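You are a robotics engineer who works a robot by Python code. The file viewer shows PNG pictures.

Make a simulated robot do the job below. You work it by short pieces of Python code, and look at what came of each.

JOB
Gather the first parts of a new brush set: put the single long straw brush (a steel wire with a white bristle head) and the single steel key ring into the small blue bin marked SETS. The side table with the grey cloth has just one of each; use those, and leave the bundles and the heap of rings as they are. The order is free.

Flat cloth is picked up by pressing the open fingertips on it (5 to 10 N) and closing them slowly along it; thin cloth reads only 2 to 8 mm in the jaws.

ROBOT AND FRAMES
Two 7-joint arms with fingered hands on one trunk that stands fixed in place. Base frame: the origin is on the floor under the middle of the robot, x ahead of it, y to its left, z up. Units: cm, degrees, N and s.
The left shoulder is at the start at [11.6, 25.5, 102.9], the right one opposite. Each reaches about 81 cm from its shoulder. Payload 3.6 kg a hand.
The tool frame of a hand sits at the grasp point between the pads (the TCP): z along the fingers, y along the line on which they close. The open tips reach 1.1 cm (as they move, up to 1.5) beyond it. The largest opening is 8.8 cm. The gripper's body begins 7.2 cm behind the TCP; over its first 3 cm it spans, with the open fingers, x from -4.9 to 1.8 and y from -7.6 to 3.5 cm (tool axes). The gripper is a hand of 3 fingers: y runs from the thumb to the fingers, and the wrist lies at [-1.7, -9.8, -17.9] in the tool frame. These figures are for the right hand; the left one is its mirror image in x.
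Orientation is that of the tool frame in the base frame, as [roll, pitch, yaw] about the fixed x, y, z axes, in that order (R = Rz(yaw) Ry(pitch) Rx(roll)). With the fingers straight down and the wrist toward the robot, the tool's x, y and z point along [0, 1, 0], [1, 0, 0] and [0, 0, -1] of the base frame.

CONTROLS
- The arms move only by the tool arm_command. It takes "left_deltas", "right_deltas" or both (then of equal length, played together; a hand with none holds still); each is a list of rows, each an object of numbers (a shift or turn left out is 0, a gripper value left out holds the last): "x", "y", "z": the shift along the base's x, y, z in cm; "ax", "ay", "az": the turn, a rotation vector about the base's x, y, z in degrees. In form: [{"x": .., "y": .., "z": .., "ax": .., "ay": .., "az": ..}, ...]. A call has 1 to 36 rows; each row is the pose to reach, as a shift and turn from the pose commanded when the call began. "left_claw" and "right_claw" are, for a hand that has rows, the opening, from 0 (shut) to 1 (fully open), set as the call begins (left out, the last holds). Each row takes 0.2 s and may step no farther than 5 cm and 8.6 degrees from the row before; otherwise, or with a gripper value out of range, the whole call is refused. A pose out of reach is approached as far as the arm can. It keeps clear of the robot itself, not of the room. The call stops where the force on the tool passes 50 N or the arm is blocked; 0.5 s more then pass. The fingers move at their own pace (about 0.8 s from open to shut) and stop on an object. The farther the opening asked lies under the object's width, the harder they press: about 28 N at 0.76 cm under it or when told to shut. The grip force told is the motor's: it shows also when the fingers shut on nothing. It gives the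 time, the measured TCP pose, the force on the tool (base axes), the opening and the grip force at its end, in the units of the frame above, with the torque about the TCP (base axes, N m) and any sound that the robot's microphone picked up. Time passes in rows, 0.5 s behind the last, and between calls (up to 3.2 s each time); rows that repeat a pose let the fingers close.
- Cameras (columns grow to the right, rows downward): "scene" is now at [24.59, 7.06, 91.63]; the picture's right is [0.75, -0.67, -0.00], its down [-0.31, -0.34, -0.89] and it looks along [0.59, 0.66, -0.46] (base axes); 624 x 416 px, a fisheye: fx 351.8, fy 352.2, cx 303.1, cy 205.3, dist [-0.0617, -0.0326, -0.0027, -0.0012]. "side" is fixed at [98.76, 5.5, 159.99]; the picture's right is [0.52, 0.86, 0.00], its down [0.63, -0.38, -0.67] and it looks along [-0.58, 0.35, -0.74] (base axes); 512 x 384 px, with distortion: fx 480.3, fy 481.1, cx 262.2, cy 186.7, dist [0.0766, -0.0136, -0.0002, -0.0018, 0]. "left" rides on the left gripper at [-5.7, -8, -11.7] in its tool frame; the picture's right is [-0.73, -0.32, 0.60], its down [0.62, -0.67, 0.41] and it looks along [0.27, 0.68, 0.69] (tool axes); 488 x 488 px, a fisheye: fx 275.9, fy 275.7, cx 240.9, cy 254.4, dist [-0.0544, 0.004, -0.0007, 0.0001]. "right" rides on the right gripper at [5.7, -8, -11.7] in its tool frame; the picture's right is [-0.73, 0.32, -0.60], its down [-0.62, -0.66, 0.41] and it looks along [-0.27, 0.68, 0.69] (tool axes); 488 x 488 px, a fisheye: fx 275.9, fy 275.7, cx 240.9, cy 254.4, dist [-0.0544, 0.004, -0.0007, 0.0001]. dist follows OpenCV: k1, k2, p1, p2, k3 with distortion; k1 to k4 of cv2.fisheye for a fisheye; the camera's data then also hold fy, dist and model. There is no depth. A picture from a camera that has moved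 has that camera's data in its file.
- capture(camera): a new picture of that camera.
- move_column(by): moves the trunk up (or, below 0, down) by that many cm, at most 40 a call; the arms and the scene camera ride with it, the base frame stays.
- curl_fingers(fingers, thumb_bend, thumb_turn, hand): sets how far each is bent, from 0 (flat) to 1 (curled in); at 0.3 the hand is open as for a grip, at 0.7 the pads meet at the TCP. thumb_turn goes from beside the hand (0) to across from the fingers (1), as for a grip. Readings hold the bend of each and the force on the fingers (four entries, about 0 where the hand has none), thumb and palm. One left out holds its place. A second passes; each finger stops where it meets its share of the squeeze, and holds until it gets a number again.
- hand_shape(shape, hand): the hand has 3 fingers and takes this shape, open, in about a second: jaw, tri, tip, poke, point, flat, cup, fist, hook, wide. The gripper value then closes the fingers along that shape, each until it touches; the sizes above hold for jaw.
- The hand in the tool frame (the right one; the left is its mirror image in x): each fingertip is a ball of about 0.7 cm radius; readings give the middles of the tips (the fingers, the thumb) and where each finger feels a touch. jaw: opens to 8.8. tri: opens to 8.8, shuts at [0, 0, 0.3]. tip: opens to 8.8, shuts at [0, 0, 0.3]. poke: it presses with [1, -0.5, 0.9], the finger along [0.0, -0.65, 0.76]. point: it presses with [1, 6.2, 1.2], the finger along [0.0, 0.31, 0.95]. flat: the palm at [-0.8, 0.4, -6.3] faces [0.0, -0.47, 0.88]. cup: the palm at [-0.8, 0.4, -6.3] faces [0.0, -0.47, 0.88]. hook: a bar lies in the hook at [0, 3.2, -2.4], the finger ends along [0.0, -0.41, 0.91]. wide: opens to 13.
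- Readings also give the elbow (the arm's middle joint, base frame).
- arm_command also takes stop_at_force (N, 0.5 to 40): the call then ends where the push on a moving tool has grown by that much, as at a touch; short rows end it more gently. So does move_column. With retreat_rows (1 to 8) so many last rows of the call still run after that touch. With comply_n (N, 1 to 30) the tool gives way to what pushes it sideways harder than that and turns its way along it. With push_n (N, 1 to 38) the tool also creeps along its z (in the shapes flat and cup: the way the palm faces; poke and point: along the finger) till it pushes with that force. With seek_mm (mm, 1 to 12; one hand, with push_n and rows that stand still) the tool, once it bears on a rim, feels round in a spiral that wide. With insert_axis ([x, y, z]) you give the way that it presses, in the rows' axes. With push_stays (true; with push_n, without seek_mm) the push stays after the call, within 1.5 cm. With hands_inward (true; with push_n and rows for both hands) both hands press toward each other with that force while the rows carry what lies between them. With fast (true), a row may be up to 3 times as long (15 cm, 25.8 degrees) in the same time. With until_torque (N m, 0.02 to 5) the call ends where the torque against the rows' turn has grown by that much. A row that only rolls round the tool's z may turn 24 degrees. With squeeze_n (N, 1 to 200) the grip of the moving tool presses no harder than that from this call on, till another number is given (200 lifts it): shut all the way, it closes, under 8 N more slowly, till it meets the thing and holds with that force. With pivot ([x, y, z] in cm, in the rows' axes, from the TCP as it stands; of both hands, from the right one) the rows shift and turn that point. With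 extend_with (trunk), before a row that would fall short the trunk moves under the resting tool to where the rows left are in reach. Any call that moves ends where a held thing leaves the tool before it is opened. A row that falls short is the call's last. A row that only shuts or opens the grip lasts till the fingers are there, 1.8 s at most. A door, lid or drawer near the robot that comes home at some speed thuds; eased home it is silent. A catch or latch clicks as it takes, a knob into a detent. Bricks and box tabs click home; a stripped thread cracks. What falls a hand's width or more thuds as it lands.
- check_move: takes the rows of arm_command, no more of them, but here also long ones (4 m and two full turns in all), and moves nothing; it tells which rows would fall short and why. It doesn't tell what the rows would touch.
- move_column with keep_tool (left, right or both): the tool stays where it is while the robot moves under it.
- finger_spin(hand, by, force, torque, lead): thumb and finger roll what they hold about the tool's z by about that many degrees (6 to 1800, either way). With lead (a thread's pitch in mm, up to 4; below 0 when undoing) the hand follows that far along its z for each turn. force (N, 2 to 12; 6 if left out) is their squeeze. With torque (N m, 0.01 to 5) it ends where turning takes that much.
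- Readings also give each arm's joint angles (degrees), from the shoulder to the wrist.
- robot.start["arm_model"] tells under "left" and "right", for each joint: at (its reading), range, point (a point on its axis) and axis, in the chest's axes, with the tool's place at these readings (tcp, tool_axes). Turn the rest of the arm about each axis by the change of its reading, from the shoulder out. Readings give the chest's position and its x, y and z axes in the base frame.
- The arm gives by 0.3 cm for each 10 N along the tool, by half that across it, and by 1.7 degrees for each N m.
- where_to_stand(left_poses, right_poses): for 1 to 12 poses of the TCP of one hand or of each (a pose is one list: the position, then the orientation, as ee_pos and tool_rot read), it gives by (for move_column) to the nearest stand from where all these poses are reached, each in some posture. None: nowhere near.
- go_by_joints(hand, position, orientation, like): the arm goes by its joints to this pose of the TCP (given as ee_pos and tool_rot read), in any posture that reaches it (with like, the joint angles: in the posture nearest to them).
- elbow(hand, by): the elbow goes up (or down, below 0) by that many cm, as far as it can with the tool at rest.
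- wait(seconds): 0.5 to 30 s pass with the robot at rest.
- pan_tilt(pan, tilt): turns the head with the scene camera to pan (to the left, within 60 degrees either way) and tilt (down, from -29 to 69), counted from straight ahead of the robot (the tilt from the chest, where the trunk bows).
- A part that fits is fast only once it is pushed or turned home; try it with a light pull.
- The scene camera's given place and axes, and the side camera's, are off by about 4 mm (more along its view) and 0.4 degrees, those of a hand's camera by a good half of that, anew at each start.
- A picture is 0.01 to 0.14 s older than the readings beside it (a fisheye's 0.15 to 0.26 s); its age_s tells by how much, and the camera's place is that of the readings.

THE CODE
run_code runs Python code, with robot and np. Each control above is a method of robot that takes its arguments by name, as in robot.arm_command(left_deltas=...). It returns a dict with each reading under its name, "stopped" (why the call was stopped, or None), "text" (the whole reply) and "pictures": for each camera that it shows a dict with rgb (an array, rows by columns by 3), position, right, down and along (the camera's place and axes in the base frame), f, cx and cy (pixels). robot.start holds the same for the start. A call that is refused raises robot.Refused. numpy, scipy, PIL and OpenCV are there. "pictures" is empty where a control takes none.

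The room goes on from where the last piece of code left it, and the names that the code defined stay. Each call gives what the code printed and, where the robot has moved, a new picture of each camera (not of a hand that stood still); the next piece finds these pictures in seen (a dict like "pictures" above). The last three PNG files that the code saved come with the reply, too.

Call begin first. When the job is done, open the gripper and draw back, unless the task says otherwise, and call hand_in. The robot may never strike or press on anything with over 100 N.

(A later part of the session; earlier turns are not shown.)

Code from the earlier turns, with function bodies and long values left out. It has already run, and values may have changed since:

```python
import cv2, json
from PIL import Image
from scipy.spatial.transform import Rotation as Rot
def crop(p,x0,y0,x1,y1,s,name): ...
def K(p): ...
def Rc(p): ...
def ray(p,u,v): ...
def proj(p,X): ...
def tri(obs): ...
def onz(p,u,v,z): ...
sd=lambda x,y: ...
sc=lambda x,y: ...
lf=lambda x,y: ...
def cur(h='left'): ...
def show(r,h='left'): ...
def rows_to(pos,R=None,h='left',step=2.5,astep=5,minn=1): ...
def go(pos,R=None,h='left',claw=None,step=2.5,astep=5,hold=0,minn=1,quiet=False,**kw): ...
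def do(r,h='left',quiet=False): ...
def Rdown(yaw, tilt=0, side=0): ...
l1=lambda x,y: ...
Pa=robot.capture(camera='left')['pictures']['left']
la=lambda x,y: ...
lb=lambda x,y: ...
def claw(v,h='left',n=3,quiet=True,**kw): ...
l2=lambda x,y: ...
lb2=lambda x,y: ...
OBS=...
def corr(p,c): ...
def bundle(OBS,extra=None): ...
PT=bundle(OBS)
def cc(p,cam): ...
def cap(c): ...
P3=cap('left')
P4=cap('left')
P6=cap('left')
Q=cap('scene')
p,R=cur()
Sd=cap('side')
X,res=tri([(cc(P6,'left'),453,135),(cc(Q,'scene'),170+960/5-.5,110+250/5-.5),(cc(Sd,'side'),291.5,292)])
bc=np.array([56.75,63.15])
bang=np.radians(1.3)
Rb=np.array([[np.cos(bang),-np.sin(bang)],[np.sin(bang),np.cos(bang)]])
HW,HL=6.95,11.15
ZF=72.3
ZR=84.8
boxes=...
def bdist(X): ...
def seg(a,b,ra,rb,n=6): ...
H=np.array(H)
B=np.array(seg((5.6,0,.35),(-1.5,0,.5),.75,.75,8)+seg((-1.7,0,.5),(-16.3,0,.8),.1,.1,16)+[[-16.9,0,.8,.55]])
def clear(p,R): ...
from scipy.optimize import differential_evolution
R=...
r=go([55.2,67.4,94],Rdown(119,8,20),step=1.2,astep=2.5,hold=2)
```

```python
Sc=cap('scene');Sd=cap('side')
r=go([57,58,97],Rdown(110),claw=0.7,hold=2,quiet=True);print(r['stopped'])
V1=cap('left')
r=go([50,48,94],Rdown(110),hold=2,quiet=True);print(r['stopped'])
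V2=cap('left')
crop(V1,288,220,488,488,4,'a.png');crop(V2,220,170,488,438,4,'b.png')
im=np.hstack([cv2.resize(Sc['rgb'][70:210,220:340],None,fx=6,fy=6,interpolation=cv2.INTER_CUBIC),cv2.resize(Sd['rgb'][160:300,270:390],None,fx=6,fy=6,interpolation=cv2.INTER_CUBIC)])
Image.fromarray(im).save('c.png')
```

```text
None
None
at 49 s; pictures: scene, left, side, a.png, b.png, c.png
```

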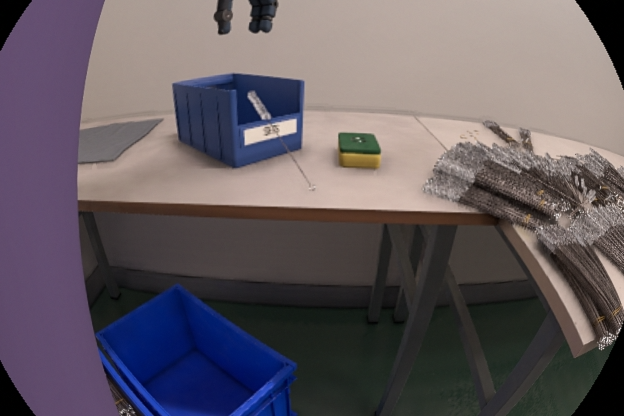

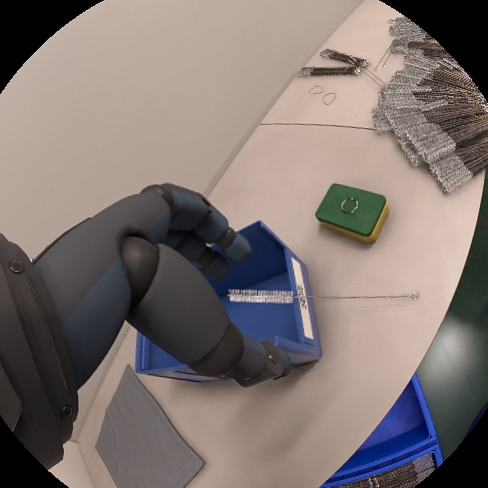

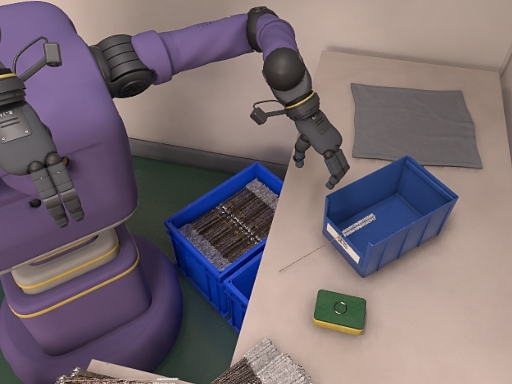

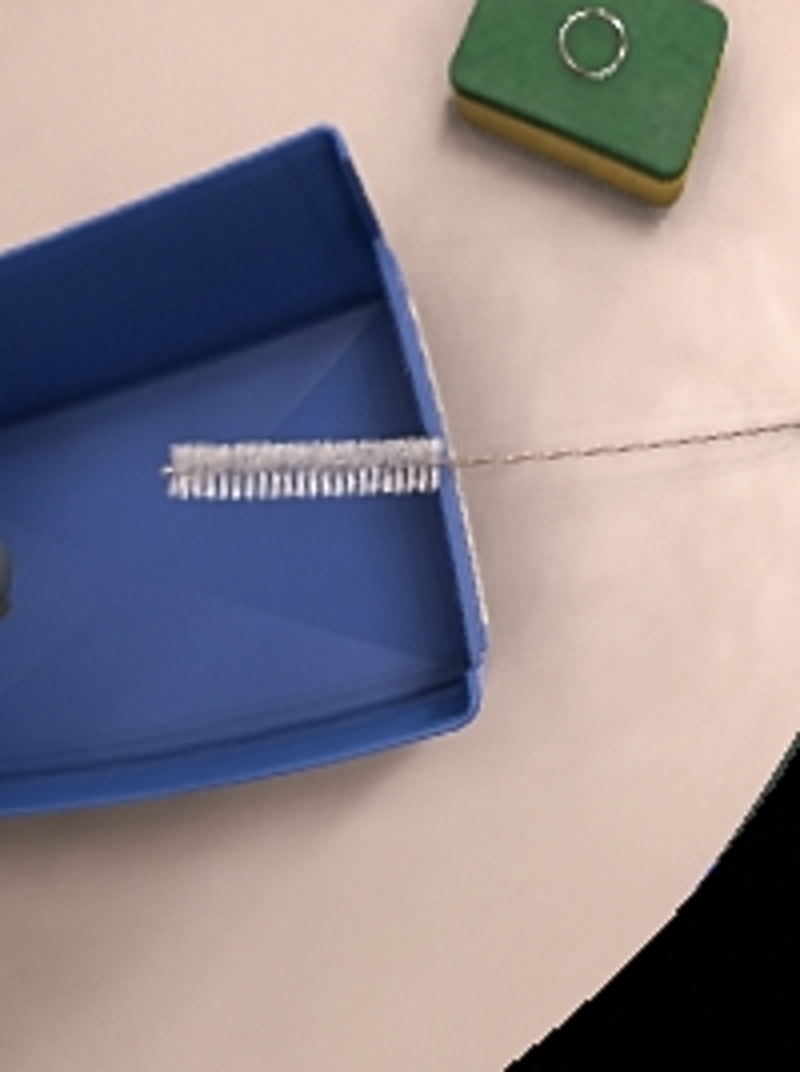

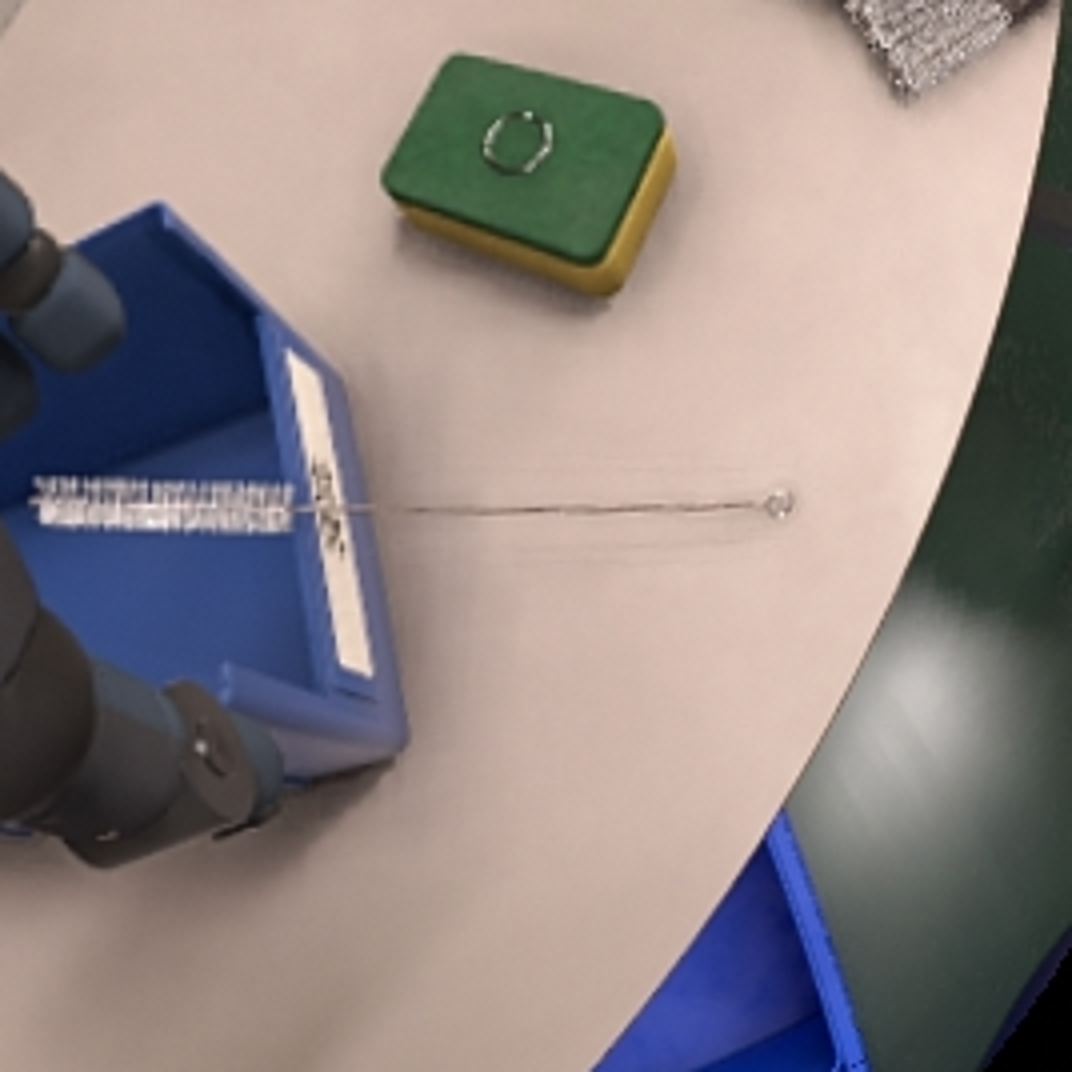

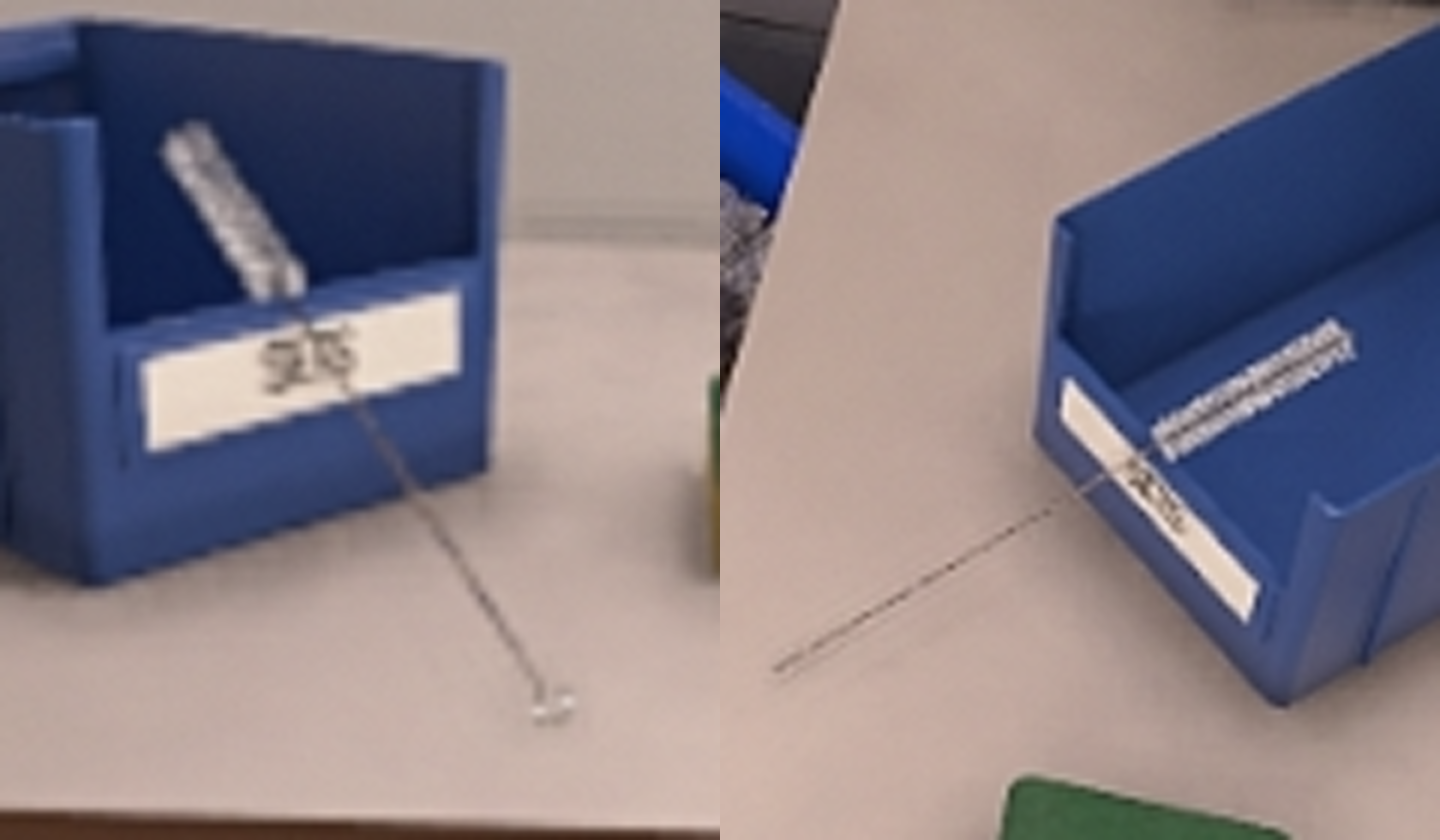

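```python
v1=lambda x,y:(V1,288+x/4-.5,220+y/4-.5)
v2=lambda x,y:(V2,220+x/4-.5,170+y/4-.5)
s_c=lambda x,y:(Sc,220+x/6-.5,70+y/6-.5)
s_d=lambda x,y:(Sd,270+(x-720)/6-.5,160+y/6-.5)
OBS['tip2']=[v1(163,471),v2(28,501),s_c(180,130),s_d(1350,337)]
OBS['hb2']=[v1(440,464),v2(293,508),s_c(283,293),s_d(1160,443)]
OBS['loop2']=[v2(779,503),s_c(551,706),s_d(786,665)]
OBS['ring']+=[v1(593,43),v2(517,143),(P3,383,82),(P4,365.5,50)]
OBS['FRtop']+=[v1(331,126),v2(160,203)]
OBS['loop']+=[(P3,460,173),(P4,454.5,138)]
OBS['hb']+=[(P3,303.1,307.5),(P4,170+503/5-.5,200+448/5-.5)]
PT=bundle(OBS)
d=PT['tip2']-PT['loop2'];print(np.linalg.norm(d),d/np.linalg.norm(d),np.degrees(np.arcsin(d[2]/np.linalg.norm(d))),np.degrees(np.arctan2(d[1],d[0])))
```

```text
left [ 0.03  0.23 -0.37 -0.05 -0.04  0.08]
side [ 0.23  0.1   0.02 -0.08  0.27 -0.07]
scene [-0.01 -0.01 -0.33 -0.19 -0.37 -0.06]
ring [67.92 42.44 75.35] [np.float64(0.4), np.float64(0.8), np.float64(0.7), np.float64(0.7), np.float64(0.7), np.float64(1.3), np.float64(0.8), np.float64(0.8), np.float64(1.7), np.float64(0.2)]
tip [41.47 48.02 72.84] [np.float64(0.5), np.float64(0.6), np.float64(0.4), np.float64(0.8), np.float64(0.1)]
hb [47.88 43.92 72.69] [np.float64(0.6), np.float64(1.3), np.float64(0.2), np.float64(1.0), np.float64(0.3), np.float64(0.8), np.float64(1.1), np.float64(1.5)]
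loop [60.65 35.63 72.14] [np.float64(0.2), np.float64(0.3), np.float64(1.0), np.float64(0.8), np.float64(1.0), np.float64(1.5), np.float64(0.1)]
FRtop [64.02 51.74 84.68] [np.float64(2.0), np.float64(0.3), np.float64(0.2), np.float64(1.2), np.float64(0.6), np.float64(0.8), np.float64(0.9), np.float64(0.3)]
BLtop [49.08 74.35 84.71] [np.float64(0.8), np.float64(1.2), np.float64(0.0), np.float64(0.2)]
BRtop [63.72 74.72 84.72] [np.float64(0.2), np.float64(0.2), np.float64(0.3)]
BLfloor [49.47 74.32 72.22] [np.float64(0.2), np.float64(0.2)]
FLtop [50.02 51.23 84.77] [np.float64(1.5), np.float64(0.3), np.float64(0.9), np.float64(1.2)]
FLbot [49.88 51.83 72.4 ] [np.float64(0.6), np.float64(0.5), np.float64(0.4), np.float64(0.6)]
tip2 [57.48 58.35 82.75] [np.float64(0.2), np.float64(0.4), np.float64(0.3), np.float64(1.8)]
hb2 [56.18 51.61 79.2 ] [np.float64(0.6), np.float64(0.6), np.float64(0.4), np.float64(0.5)]
loop2 [53.6  38.29 72.39] [np.float64(0.5), np.float64(0.3), np.float64(0.4)]
22.907148870715016 [0.16938851 0.87558162 0.45239845] 26.897670497959215 79.05091420372138
at 49 s; pictures: none, as the robot has not moved
```

```python
T=lambda obs:tri([(cc(p,p['cam']),u,v) for p,u,v in obs])
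print('front top R',T([v1(375,240),v2(258,318),s_c(478,257)]))
print('front top L',T([v1(467,668),s_c(107,332),s_d(1062,335)]))
print('floor FR',onz(cc(Pa,'left'),*la(978,352)[1:],72.25),'FL',onz(cc(Pa,'left'),*la(995,778)[1:],72.25),'BL',onz(cc(Pa,'left'),*la(345,835)[1:],72.25),'BR',onz(cc(Pa,'left'),*la(365,462)[1:],72.25))
print('floor FR now',onz(cc(V1,'left'),*v1(383,298)[1:],72.25),'FL',onz(cc(V1,'left'),*v1(466,682)[1:],72.25))
print('ledge',T([la(185,880),lb(35,962)]), T([la(215,400),sd(850,277)]))
u=(PT['tip2']-PT['loop2']);u/=np.linalg.norm(u)
Rg=Rdown(79.05,0,26.9);print(Rg.apply([1,0,0]),u)
G2=PT['hb2']+2.6*u-0.15*Rg.apply([0,0,1]);print(G2)
B=np.array(seg((4.7,0,.15),(-2.3,0,.15),.75,.75,8)+seg((-2.6,0,.15),(-17.3,0,.15),.1,.1,16)+[[-17.85,0,.15,.55]])
print(clear(G2,Rg))
print(robot.check_move(left_deltas=rows_to(G2,Rg,step=5,astep=8))['text'])
for fam in [(55,72),(108,127)]:
  for s in [7,10,13]:
    def f(v):
        R=Rdown(v[2],v[3],s);z=ZF+.4-R.apply(B[-1,:3])[2]
        c=clear(np.array([v[0],v[1],z]),R);return -min(c[0],2*c[1])
    o=differential_evolution(f,[(52,62),(64,71),fam,(-15,30)],seed=1,maxiter=40,popsize=12,polish=False)
    v=o.x;R=Rdown(v[2],v[3],s);z=ZF+.4-R.apply(B[-1,:3])[2]
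    print(s,v.round(1),round(z,1),np.round(clear(np.array([v[0],v[1],z]),R),2))
```

```text
front top R (array([63.06, 51.83, 78.99]), [0.03, 0.11, 0.1])
front top L (array([50.56, 51.7 , 79.14]), [0.12, 0.15, 0.03])
floor FR [63.71 51.91 72.25] FL [49.76 51.57 72.25] BL [49.44 74.31 72.25] BR [63.39 74.53 72.25]
floor FR now [63.58 52.54 72.25] FL [49.87 52.32 72.25]
ledge (array([49.75, 73.75, 83.72]), [0.05, 0.05]) (array([63.09, 74.09, 83.73]), [0.01, 0.01])
[0.16939898 0.87556086 0.45243471] [0.16938851 0.87558162 0.45239845]
[56.60879301 53.820127   80.5069025 ]
(np.float64(-0.6181213899873749), np.float64(-13.814085296888518), np.float64(-0.0028266884802832237), np.float64(9.499576006500423))
every row is in reach
left fingertips at the last pose, as now bent (base frame): [[60.2, 52.3, 79.5], [60.6, 54.1, 80.4], [52.8, 54.6, 80.1]]
7 [57.2 69.1 70.5 12.9] 75.0 [0.3  0.15 0.4  2.38]
10 [57.5 69.  69.6  9.1] 75.9 [0.6  0.3  0.4  3.57]
13 [57.8 68.9 68.7  6. ] 76.8 [0.91 0.46 0.4  4.75]
7 [ 53.4  67.2 126.7  17. ] 74.9 [-0.25 -0.11  0.4   2.33]
10 [ 54.6  68.1 121.    7.3] 75.9 [0.23 0.12 0.4  3.58]
13 [ 55.6  68.9 116.2   5. ] 76.8 [0.87 0.44 0.4  4.75]
at 49 s; pictures: scene, side
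```

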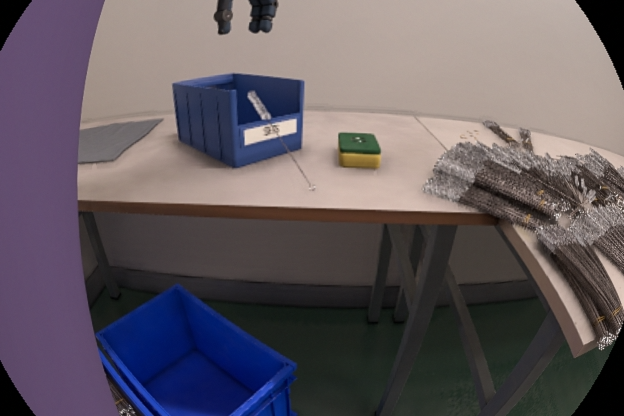

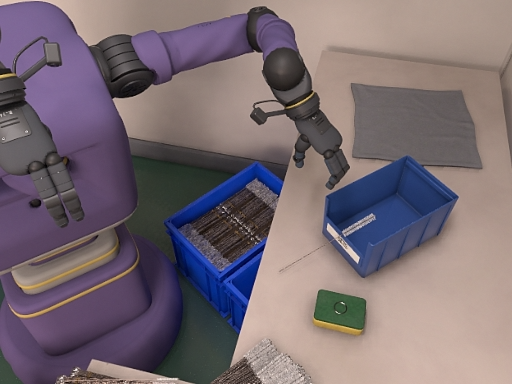

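```python
def Rbr(yaw,pitch,roll): return Rdown(yaw,0,pitch)*Rot.from_euler('x',roll,degrees=True)
r=go([52,44,91],Rbr(79,10,0),claw=0.33,hold=2)
r=do(robot.pan_tilt(pan=48.2,tilt=10),quiet=True)
Sc=cap('scene');Sd=cap('side')
def overlay(pic,pts,box,s,name=None):
    x0,y0,x1,y1=box;q=cc(pic,pic['cam'])
    im=cv2.resize(pic['rgb'][y0:y1,x0:x1],None,fx=s,fy=s,interpolation=cv2.INTER_CUBIC).copy()
    im=(255*(im/255.)**0.7).astype(np.uint8)
    for X in pts:
        uv=proj(q,X[:3])[0];rad=np.linalg.norm(proj(q,X[:3]+X[3]*q['right'])[0]-uv)
        cv2.circle(im,(int((uv[0]-x0+.5)*s),int((uv[1]-y0+.5)*s)),max(1,int(rad*s)),(0,255,0),1)
    if name: Image.fromarray(im).save(name)
    return im
def handpts():
    p,R=cur();return np.c_[R.apply(H[:,:3])+p,H[:,3]]
print(proj(Sc,cur()[0]),proj(Sd,cur()[0]))
overlay(Sc,handpts(),(150,0,400,190),4,'a.png');overlay(Sd,handpts(),(230,50,400,240),5,'b.png')
```

```text
stopped None t 51.3
  ee_pos [51.9, 43.93, 90.94]
  tool_rot [-179.8, -9.7, 79.1]
  contact_force [-0.5, 0.6, -0.6]
  moment [0.0, 0.0, 0.0]
  finger_gap 2.88
  grip_force 0.1
  bend [0.57, 0.57, 1.0]
  finger forces [0.0, 0.0, 0.1, 0.0, 0.0, 0.0]
  fingertips [[-0.96, 2.27, 0.31], [0.96, 2.17, 0.31], [-0.03, -2.24, 0.26]]
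  joint angles [-17.9, 94.3, 41.5, 117.8, 75.9, -64.6, 20.3]
  elbow [15.5, 56.35, 105.45]
  * left_mean force [-0.16, -0.22, 0.02]
  * right_mean force [0.25, 0.1, -0.05]
  * left joints allow a turn about the tool's z of [180.0, -150.0]
[[252.91545074  77.22969799]] [[307.66473625 198.66652127]]
at 52 s; pictures: scene, left, side, a.png, b.png
```

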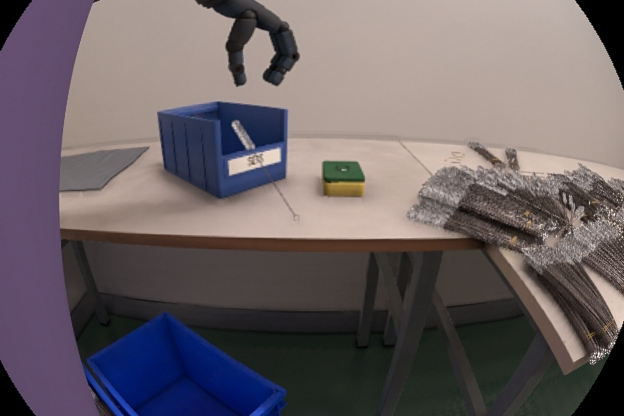

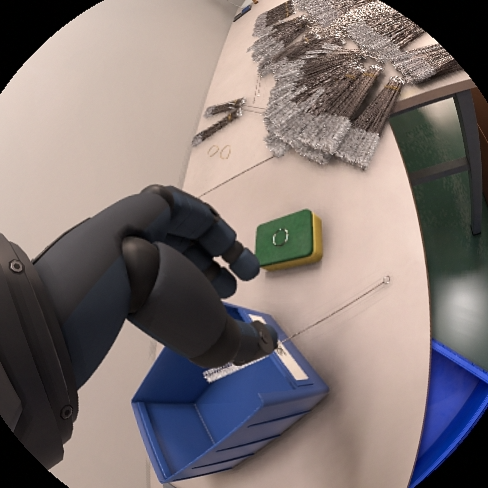

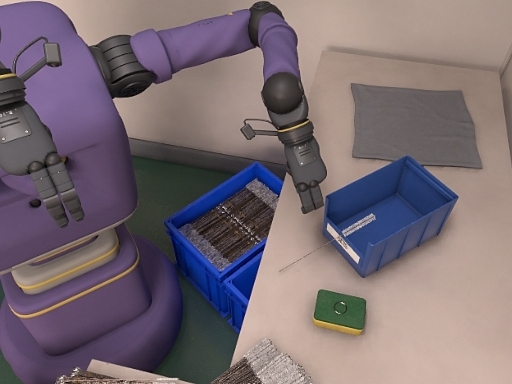

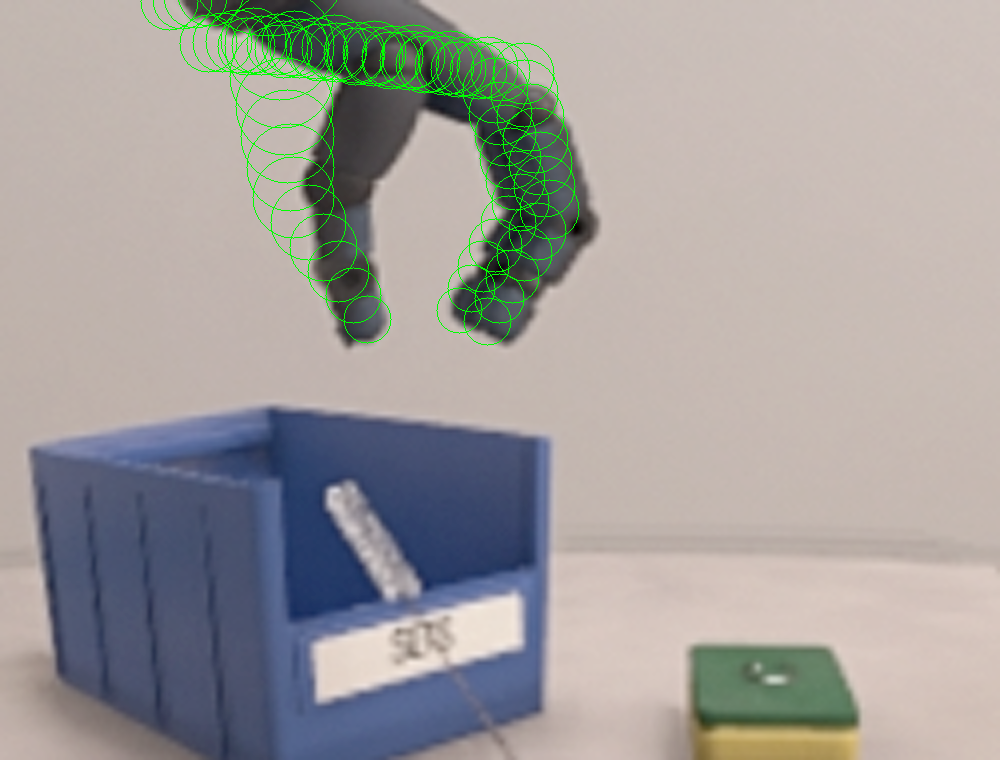

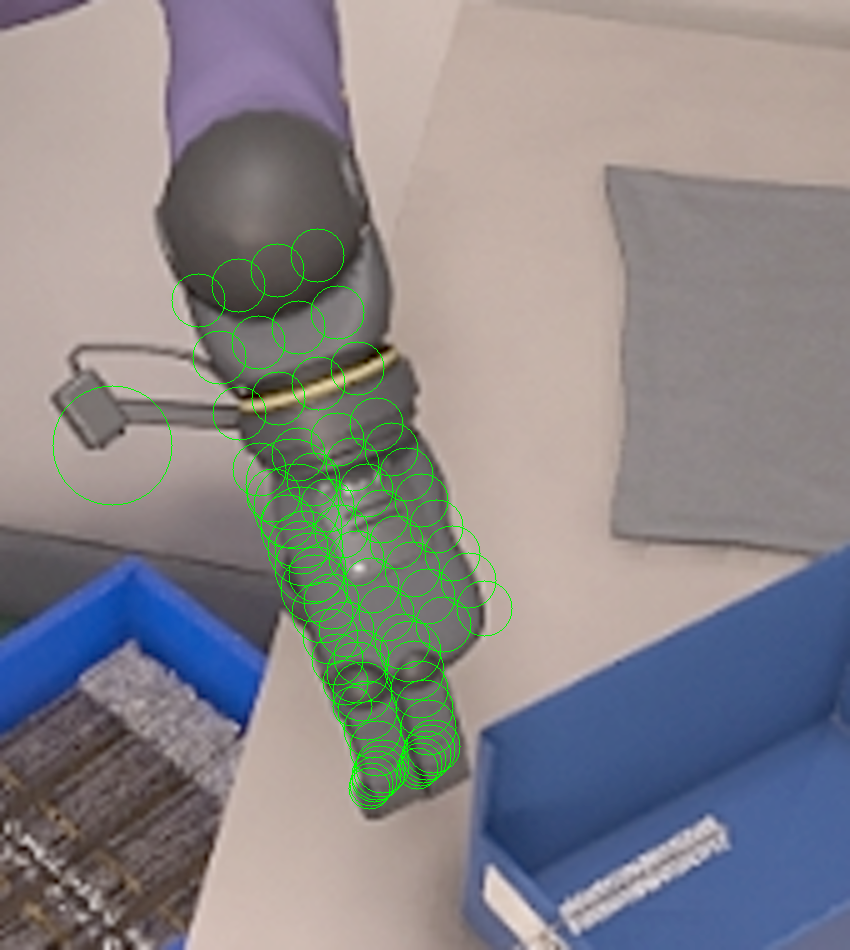

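```python
def mkH(g):  # g: y of tip middles
    H=[]
    for x in (-1,1): H+=seg((x,g,.3),(x,3.3+.55*g,-2.9),.78,1)+seg((x,3.3+.55*g,-2.9),(x,2.6,-7.2),1,1.1)
    H+=seg((0,-g,.25),(0,-2.1-.42*g,-4.2),.85,1.15)+seg((0,-2.1-.42*g,-4.2),(0,-1.7,-8),1.15,1.5)
    for x in np.linspace(-.8,3.8,4):
        H+=seg((x,2.0,-8.0),(x,-6.2,-10.2),1,1,8)+seg((x,-6.2,-10.2),(x,-11,-15),1,1,4)
    H+=[[-6.1,-8.6,-12.4,2.0]]
    return np.array(H)
H=mkH(2.2)
boxes[4]=((-HW,-HL-.5,72),(HW,-HL,79.1))
bc=np.array([56.6,63.2])
for off in [2.4,2.8,3.2]:
  for roll in [-8,0]:
    Rg=Rbr(79.05,26.9,roll);G2=PT['hb2']+off*u-0.22*Rg.apply([0,0,1])
    print(off,roll,[round(clear(G2-k*Rg.apply([0,0,1]),Rg)[0],2) for k in (0,1,2,3,4,6)])
Rg=Rbr(79.05,26.9,0);G2=PT['hb2']+2.8*u-0.22*Rg.apply([0,0,1]);zt=Rg.apply([0,0,1])
r=go(G2-9*zt,Rg,step=1.5,astep=3,hold=1,quiet=True);print(r['stopped'])
r=go(G2-3.5*zt,Rg,step=0.6,hold=3,stop_at_force=3)
V3=cap('left');Sc=cap('scene');Sd=cap('side')
bp=np.array([list(PT['hb2'])+[.1],list(PT['tip2'])+[.1],list(PT['loop2'])+[.5]])
overlay(V3,bp,(170,200,420,420),4,'a.png');overlay(Sc,bp,(180,50,330,230),6,'b.png')
```

```text
2.4 -8 [np.float64(0.18), np.float64(0.46), np.float64(0.41), np.float64(0.64), np.float64(0.88), np.float64(1.35)]
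2.4 0 [np.float64(-0.03), np.float64(0.77), np.float64(1.15), np.float64(1.57), np.float64(1.8), np.float64(2.26)]
2.8 -8 [np.float64(0.47), np.float64(0.62), np.float64(0.58), np.float64(0.81), np.float64(1.04), np.float64(1.51)]
2.8 0 [np.float64(0.32), np.float64(0.9), np.float64(1.11), np.float64(1.65), np.float64(1.91), np.float64(2.38)]
3.2 -8 [np.float64(0.81), np.float64(0.85), np.float64(0.82), np.float64(1.03), np.float64(1.24), np.float64(1.69)]
3.2 0 [np.float64(0.69), np.float64(0.88), np.float64(1.11), np.float64(1.67), np.float64(2.06), np.float64(2.52)]
None
stopped None t 56.7
  ee_pos [56.28, 52.43, 83.89]
  tool_rot [-179.7, -27.1, 78.9]
  contact_force [0.3, -0.3, -0.7]
  moment [-0.01, -0.01, -0.01]
  finger_gap 2.89
  grip_force 0.0
  bend [0.57, 0.57, 1.0]
  finger forces [0.1, 0.0, 0.0, 0.1, 0.0, 0.0]
  fingertips [[-0.96, 2.27, 0.31], [0.96, 2.17, 0.31], [-0.03, -2.24, 0.26]]
  joint angles [-27.9, 98.7, 34.4, 108.1, 55.0, -51.3, 20.1]
  elbow [17.8, 55.92, 105.63]
  * left_mean force [-0.13, 0.04, 0.2]
  * right_mean force [-0.29, -0.04, -0.04]
  * left joints allow a turn about the tool's z of [180.0, -150.0]
at 57 s; pictures: scene, left, side, a.png, b.png
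```

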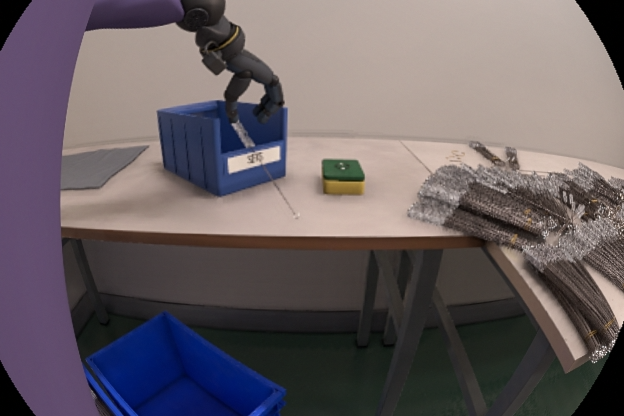

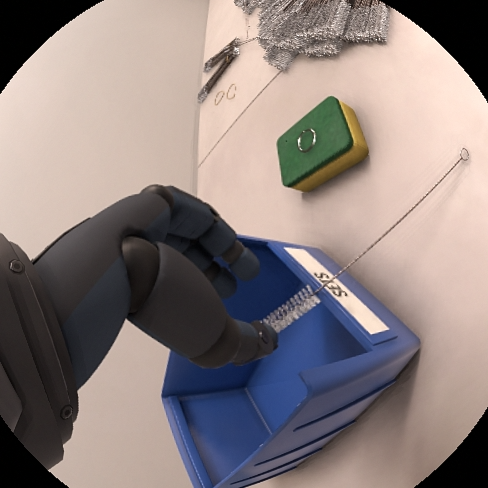

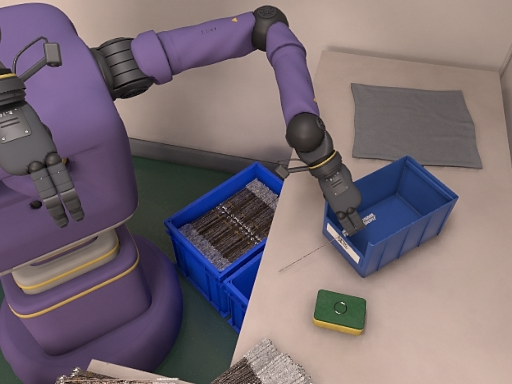

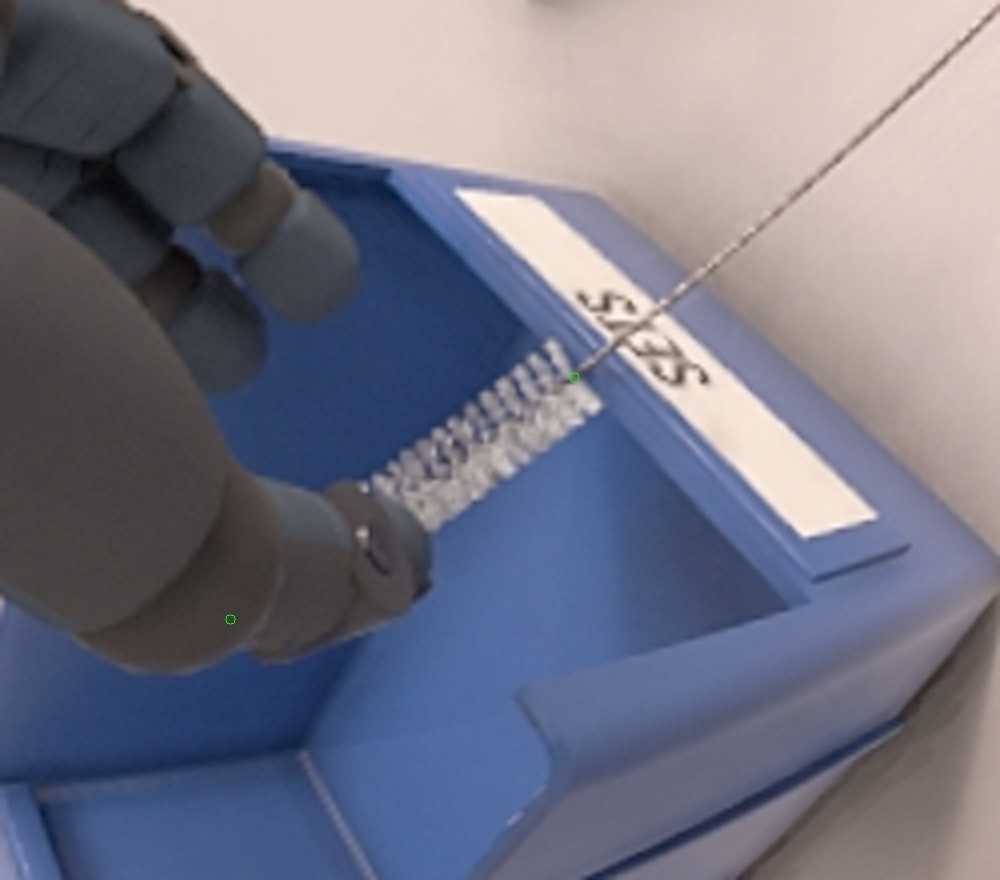

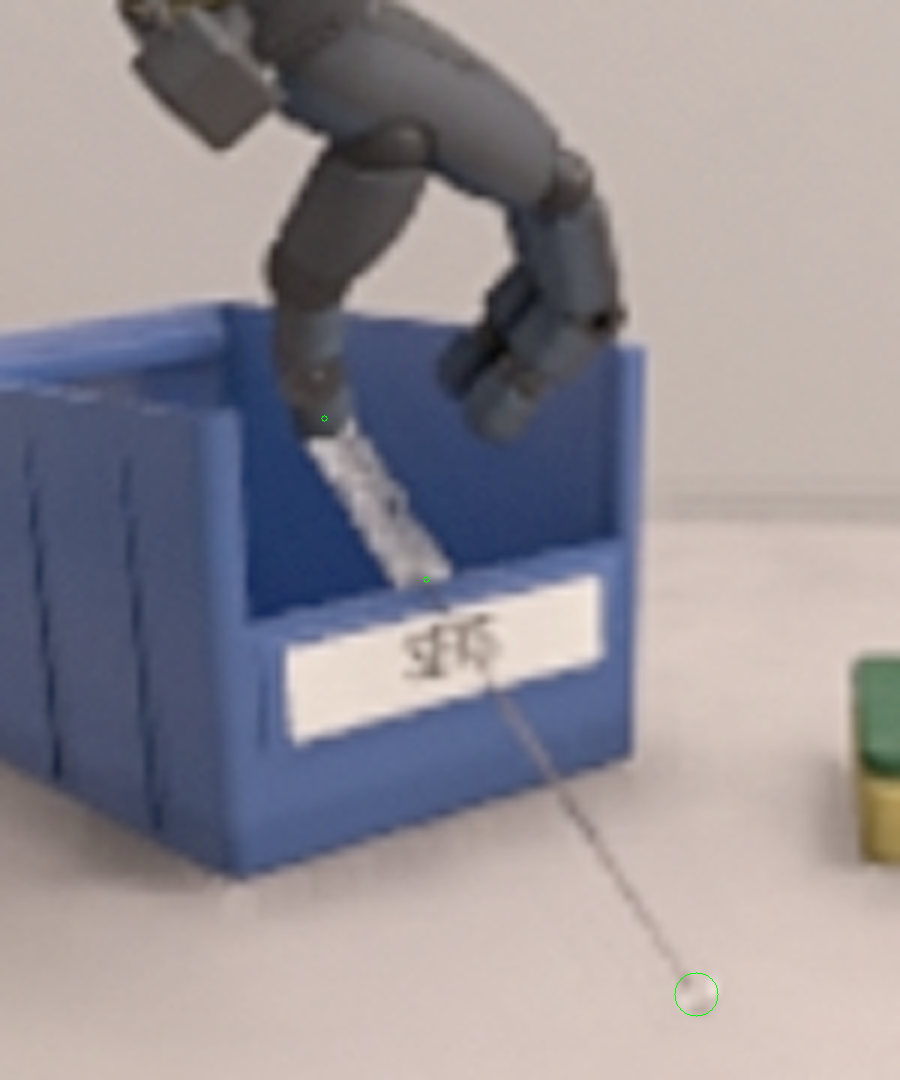

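```python
r=go(G2-1.2*zt,Rg,step=0.4,hold=2,stop_at_force=2.5,quiet=True);print(r['stopped'],r['left_ee_pos'],r['left_finger forces'])
if not r['stopped']:
    r=go(G2,Rg,step=0.2,hold=3,stop_at_force=2.5)
p,R=cur();print('G2',G2,'hb in tool',R.inv().apply(PT['hb2']-p),'tip',R.inv().apply(PT['tip2']-p))
V4=cap('left');Sc=cap('scene')
overlay(V4,bp,(170,200,370,400),5,'a.png');overlay(Sc,bp,(180,80,330,230),6,'b.png')
```

```text
None [56.56, 53.38, 81.8] [0.0, 0.0, 0.1, 0.1, 0.1, 0.1]
stopped None t 60.7
  ee_pos [56.62, 53.89, 80.5]
  tool_rot [179.7, -26.8, 79.3]
  contact_force [0.4, -1.0, 0.2]
  moment [0.01, 0.01, 0.01]
  finger_gap 2.89
  grip_force 0.0
  bend [0.57, 0.57, 1.0]
  finger forces [0.1, 0.0, 0.0, 0.0, 0.0, 0.1]
  fingertips [[-0.96, 2.27, 0.31], [0.96, 2.17, 0.31], [-0.03, -2.24, 0.26]]
  joint angles [-32.5, 100.0, 32.1, 104.1, 52.2, -43.8, 22.7]
  elbow [18.43, 55.95, 105.88]
  * left_mean force [0.22, -0.04, 0.13]
  * right_mean force [-0.07, 0.38, -0.19]
  * left joints allow a turn about the tool's z of [180.0, -150.0]
G2 [56.63665485 53.9641495  80.65980802] hb in tool [-2.65974377 -0.00843251  0.1163433 ] tip [5.0672864  0.02051162 0.03561973]
at 61 s; pictures: scene, left, side, a.png, b.png
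```

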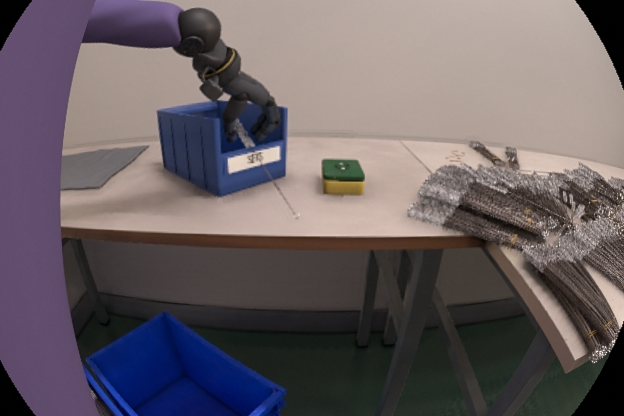

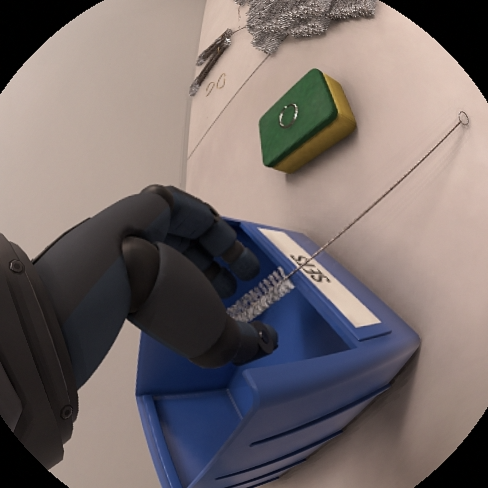

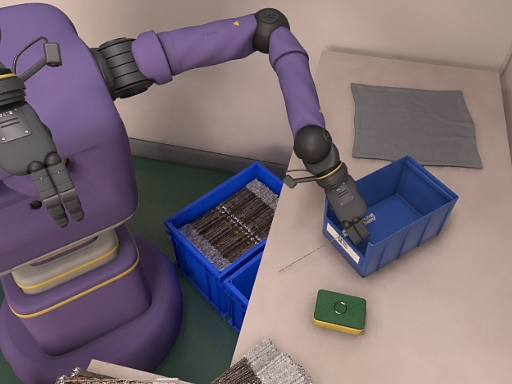

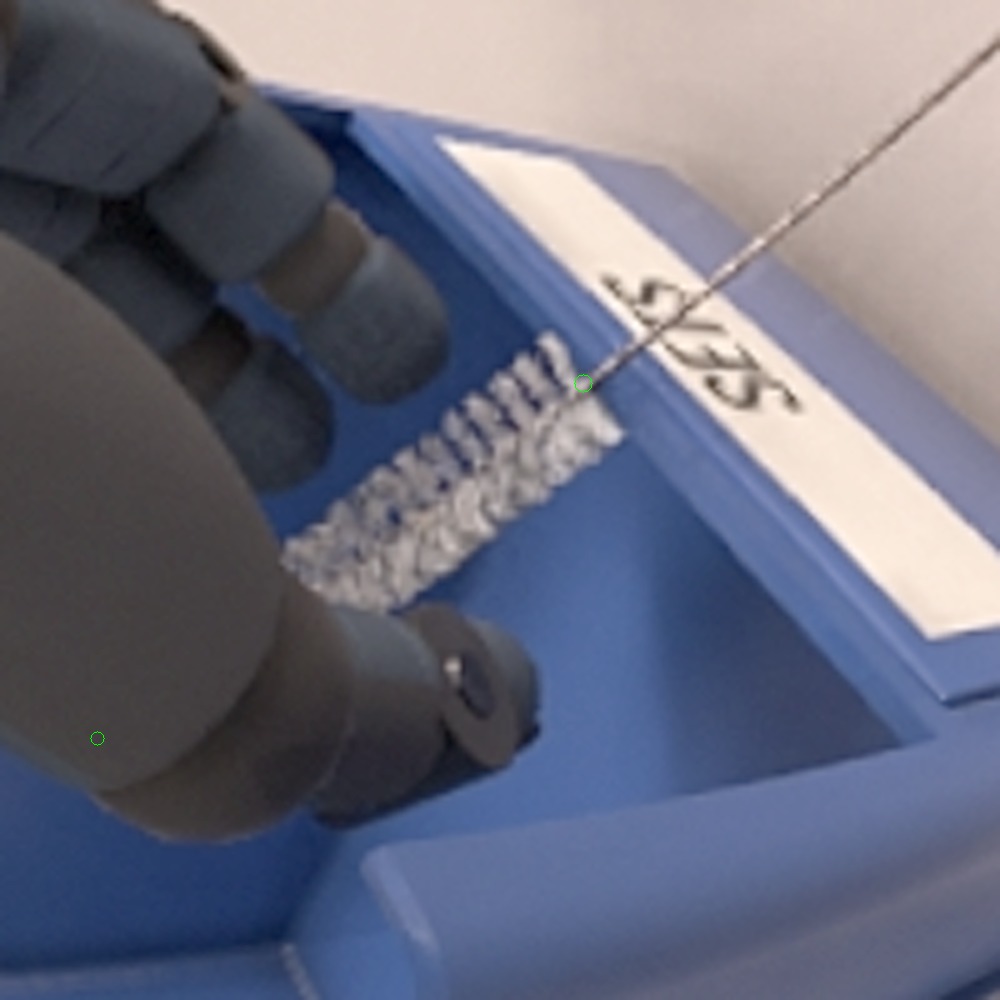

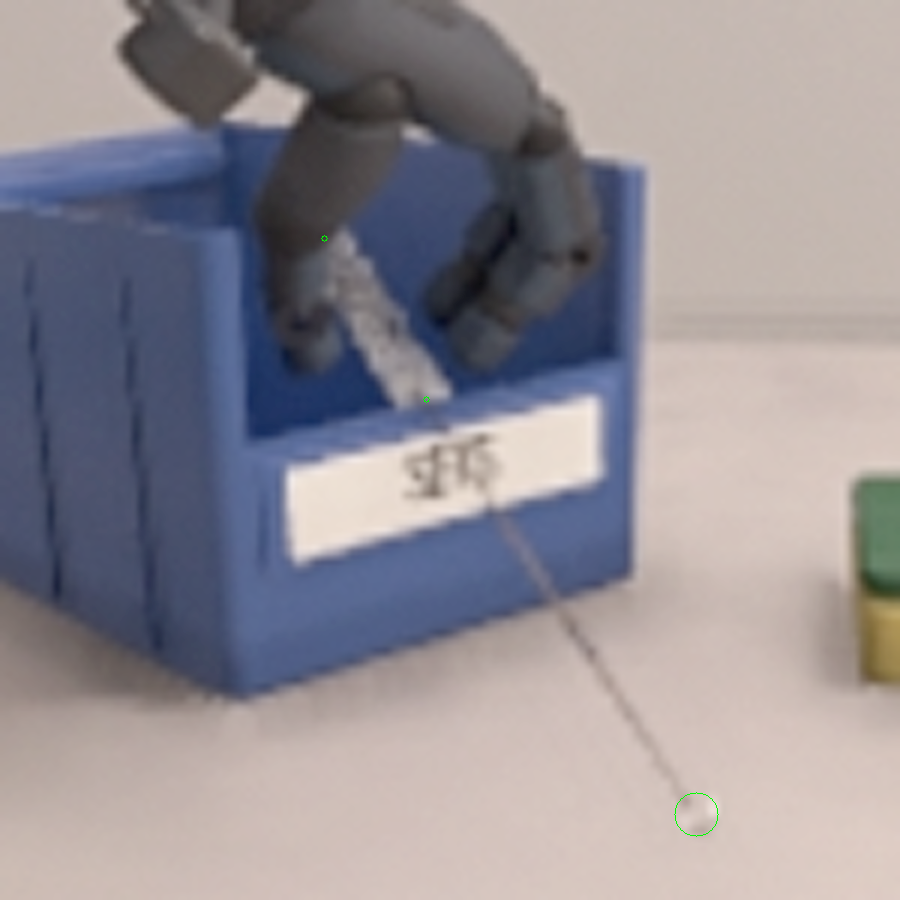

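```python
def brief(r): print(r['time_s'],r['stopped'],r['left_ee_pos'],'gap',r['left_finger_gap'],'F',r['left_finger forces'],'tips',r['left_fingertips'],'touch',r.get('left_touch'))
r=claw(0.0,n=8,squeeze_n=7);brief(r)
for i in range(3):
    r=do(robot.wait(seconds=2),quiet=True);brief(r)
V5=cap('left');overlay(V5,bp,(170,200,370,400),5,'a.png')
```

```text
63.1 None [56.63, 53.89, 80.51] gap 0.8 F [3.7, 3.2, 0.1, 0.0, 6.9, 0.0] tips [[-1.04, 1.14, 0.25], [0.98, 1.11, 0.3], [-0.02, -1.24, 0.17]] touch [[-0.93, 0.62, 0.45], [0.95, 0.64, 0.41], [-0.08, -0.62, 0.28]]
65.1 None [56.63, 53.89, 80.51] gap 0.8 F [3.6, 3.3, 0.0, 0.0, 6.8, 0.0] tips [[-1.04, 1.14, 0.25], [0.98, 1.11, 0.3], [-0.02, -1.24, 0.17]] touch [[-1.0, 0.62, 0.36], [0.98, 0.6, 0.41], [0.01, -0.57, 0.34]]
67.1 None [56.63, 53.89, 80.5] gap 0.73 F [3.0, 3.3, 0.1, 0.1, 6.2, 0.1] tips [[-1.04, 1.14, 0.25], [0.98, 1.11, 0.3], [-0.02, -1.24, 0.17]] touch [[-1.02, 0.59, 0.45], [0.98, 0.48, 0.31], [-0.11, -0.62, 0.26]]
69.1 None [56.63, 53.89, 80.5] gap 0.73 F [3.0, 3.2, 0.0, 0.1, 6.2, 0.0] tips [[-1.04, 1.14, 0.25], [0.98, 1.11, 0.3], [-0.02, -1.24, 0.17]] touch [[-1.11, 0.49, 0.39], [0.97, 0.46, 0.38], [-0.01, -0.6, 0.29]]
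at 69 s; pictures: scene, left, side, a.png
```

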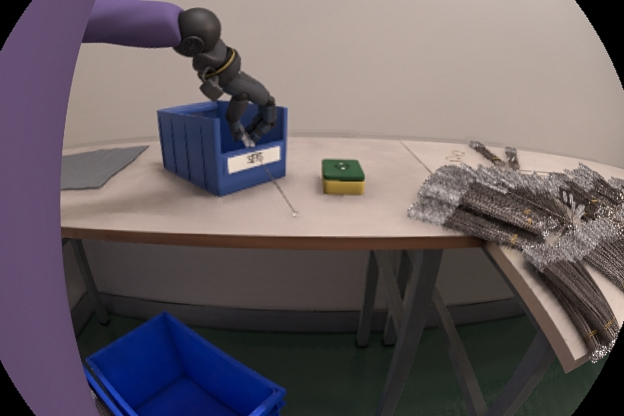

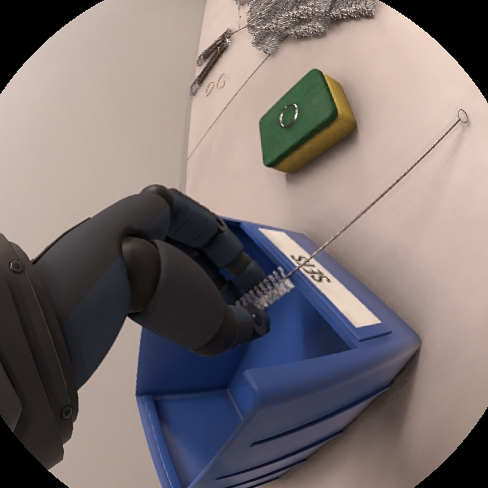

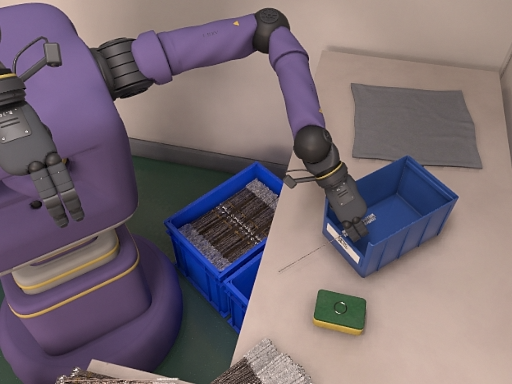

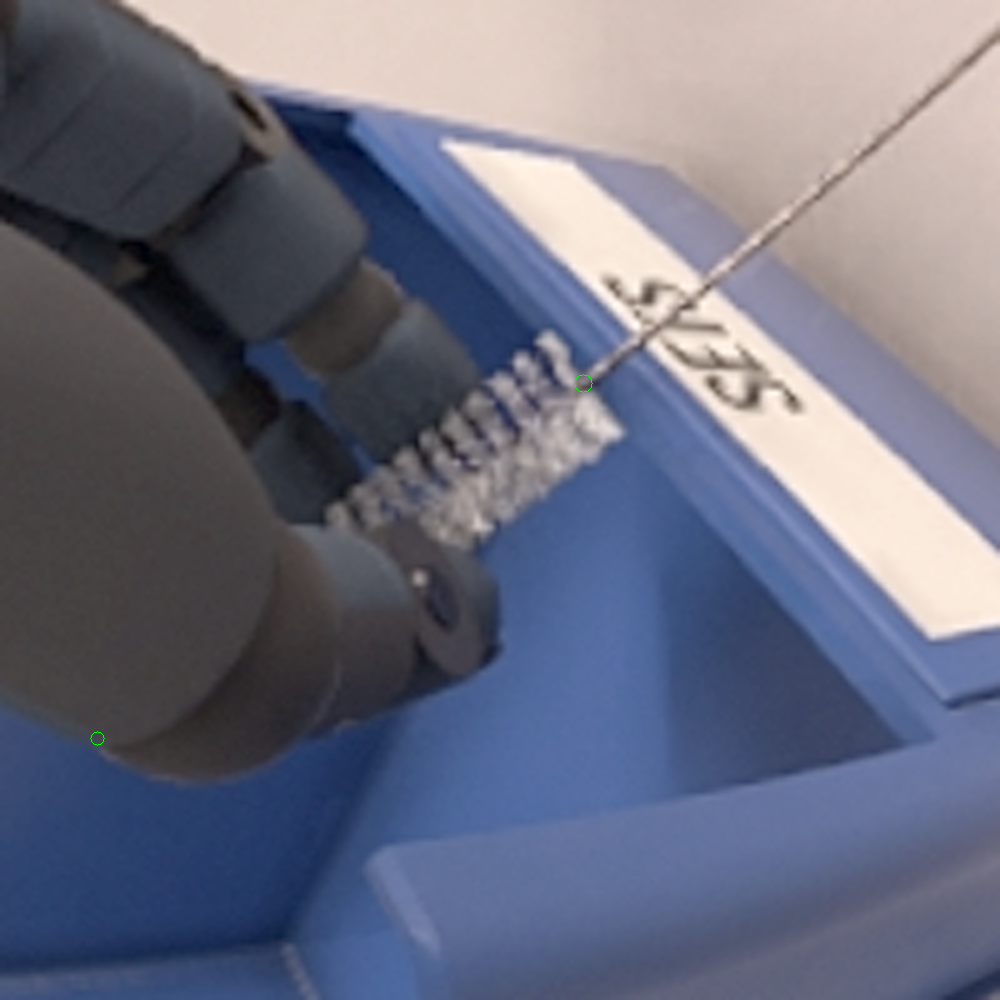

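```python
H=mkH(1.2)
B=np.array(seg((4.5,0,.1),(-2.1,0,.1),.75,.75,8)+seg((-2.6,0,.1),(-17.3,0,.1),.1,.1,30)+[[-17.85,0,.1,.55]])
boxes[3]=((-HW,HL-.8,82.5),(HW,HL,84))
def clear(p,R):
    d,ins,L=bdist(R.apply(H[:,:3])+p);dh=d-H[:,3]
    Xb=R.apply(B[:,:3])+p;d,ins,L=bdist(Xb);db=d-B[:,3]
    return np.round([dh.min(),db.min(),Xb[-1,2]-ZF,Xb[0,2]-ZF-.7,ins[-1]],2)
for s in [7,9,11,13]:
    def f(v):
        R=Rbr(v[2],s,v[3]);z=ZF+.4-R.apply(B[-1,:3])[2]
        c=clear(np.array([v[0],v[1],z]),R);return -min(c[0],1.5*c[1])+5*c[4]
    o=differential_evolution(f,[(56,61),(66,70.5),(55,72),(-15,30)],seed=1,maxiter=40,popsize=12,polish=False)
    v=o.x;R=Rbr(v[2],s,v[3]);z=ZF+.4-R.apply(B[-1,:3])[2]
    print(s,v.round(1),round(z,1),clear(np.array([v[0],v[1],z]),R))
```

```text
7 [57.7 69.2 67.2  5.9] 75.0 [0.57 0.38 0.4  2.42 0.  ]
9 [57.9 69.1 66.8  0.7] 75.6 [0.71 0.46 0.4  3.2  0.  ]
11 [57.9 69.1 66.6 -1.4] 76.2 [0.8  0.53 0.4  3.96 0.  ]
13 [57.9 69.  66.6 -2.4] 76.8 [0.89 0.6  0.4  4.73 0.  ]
at 69 s; pictures: none, as the robot has not moved
```

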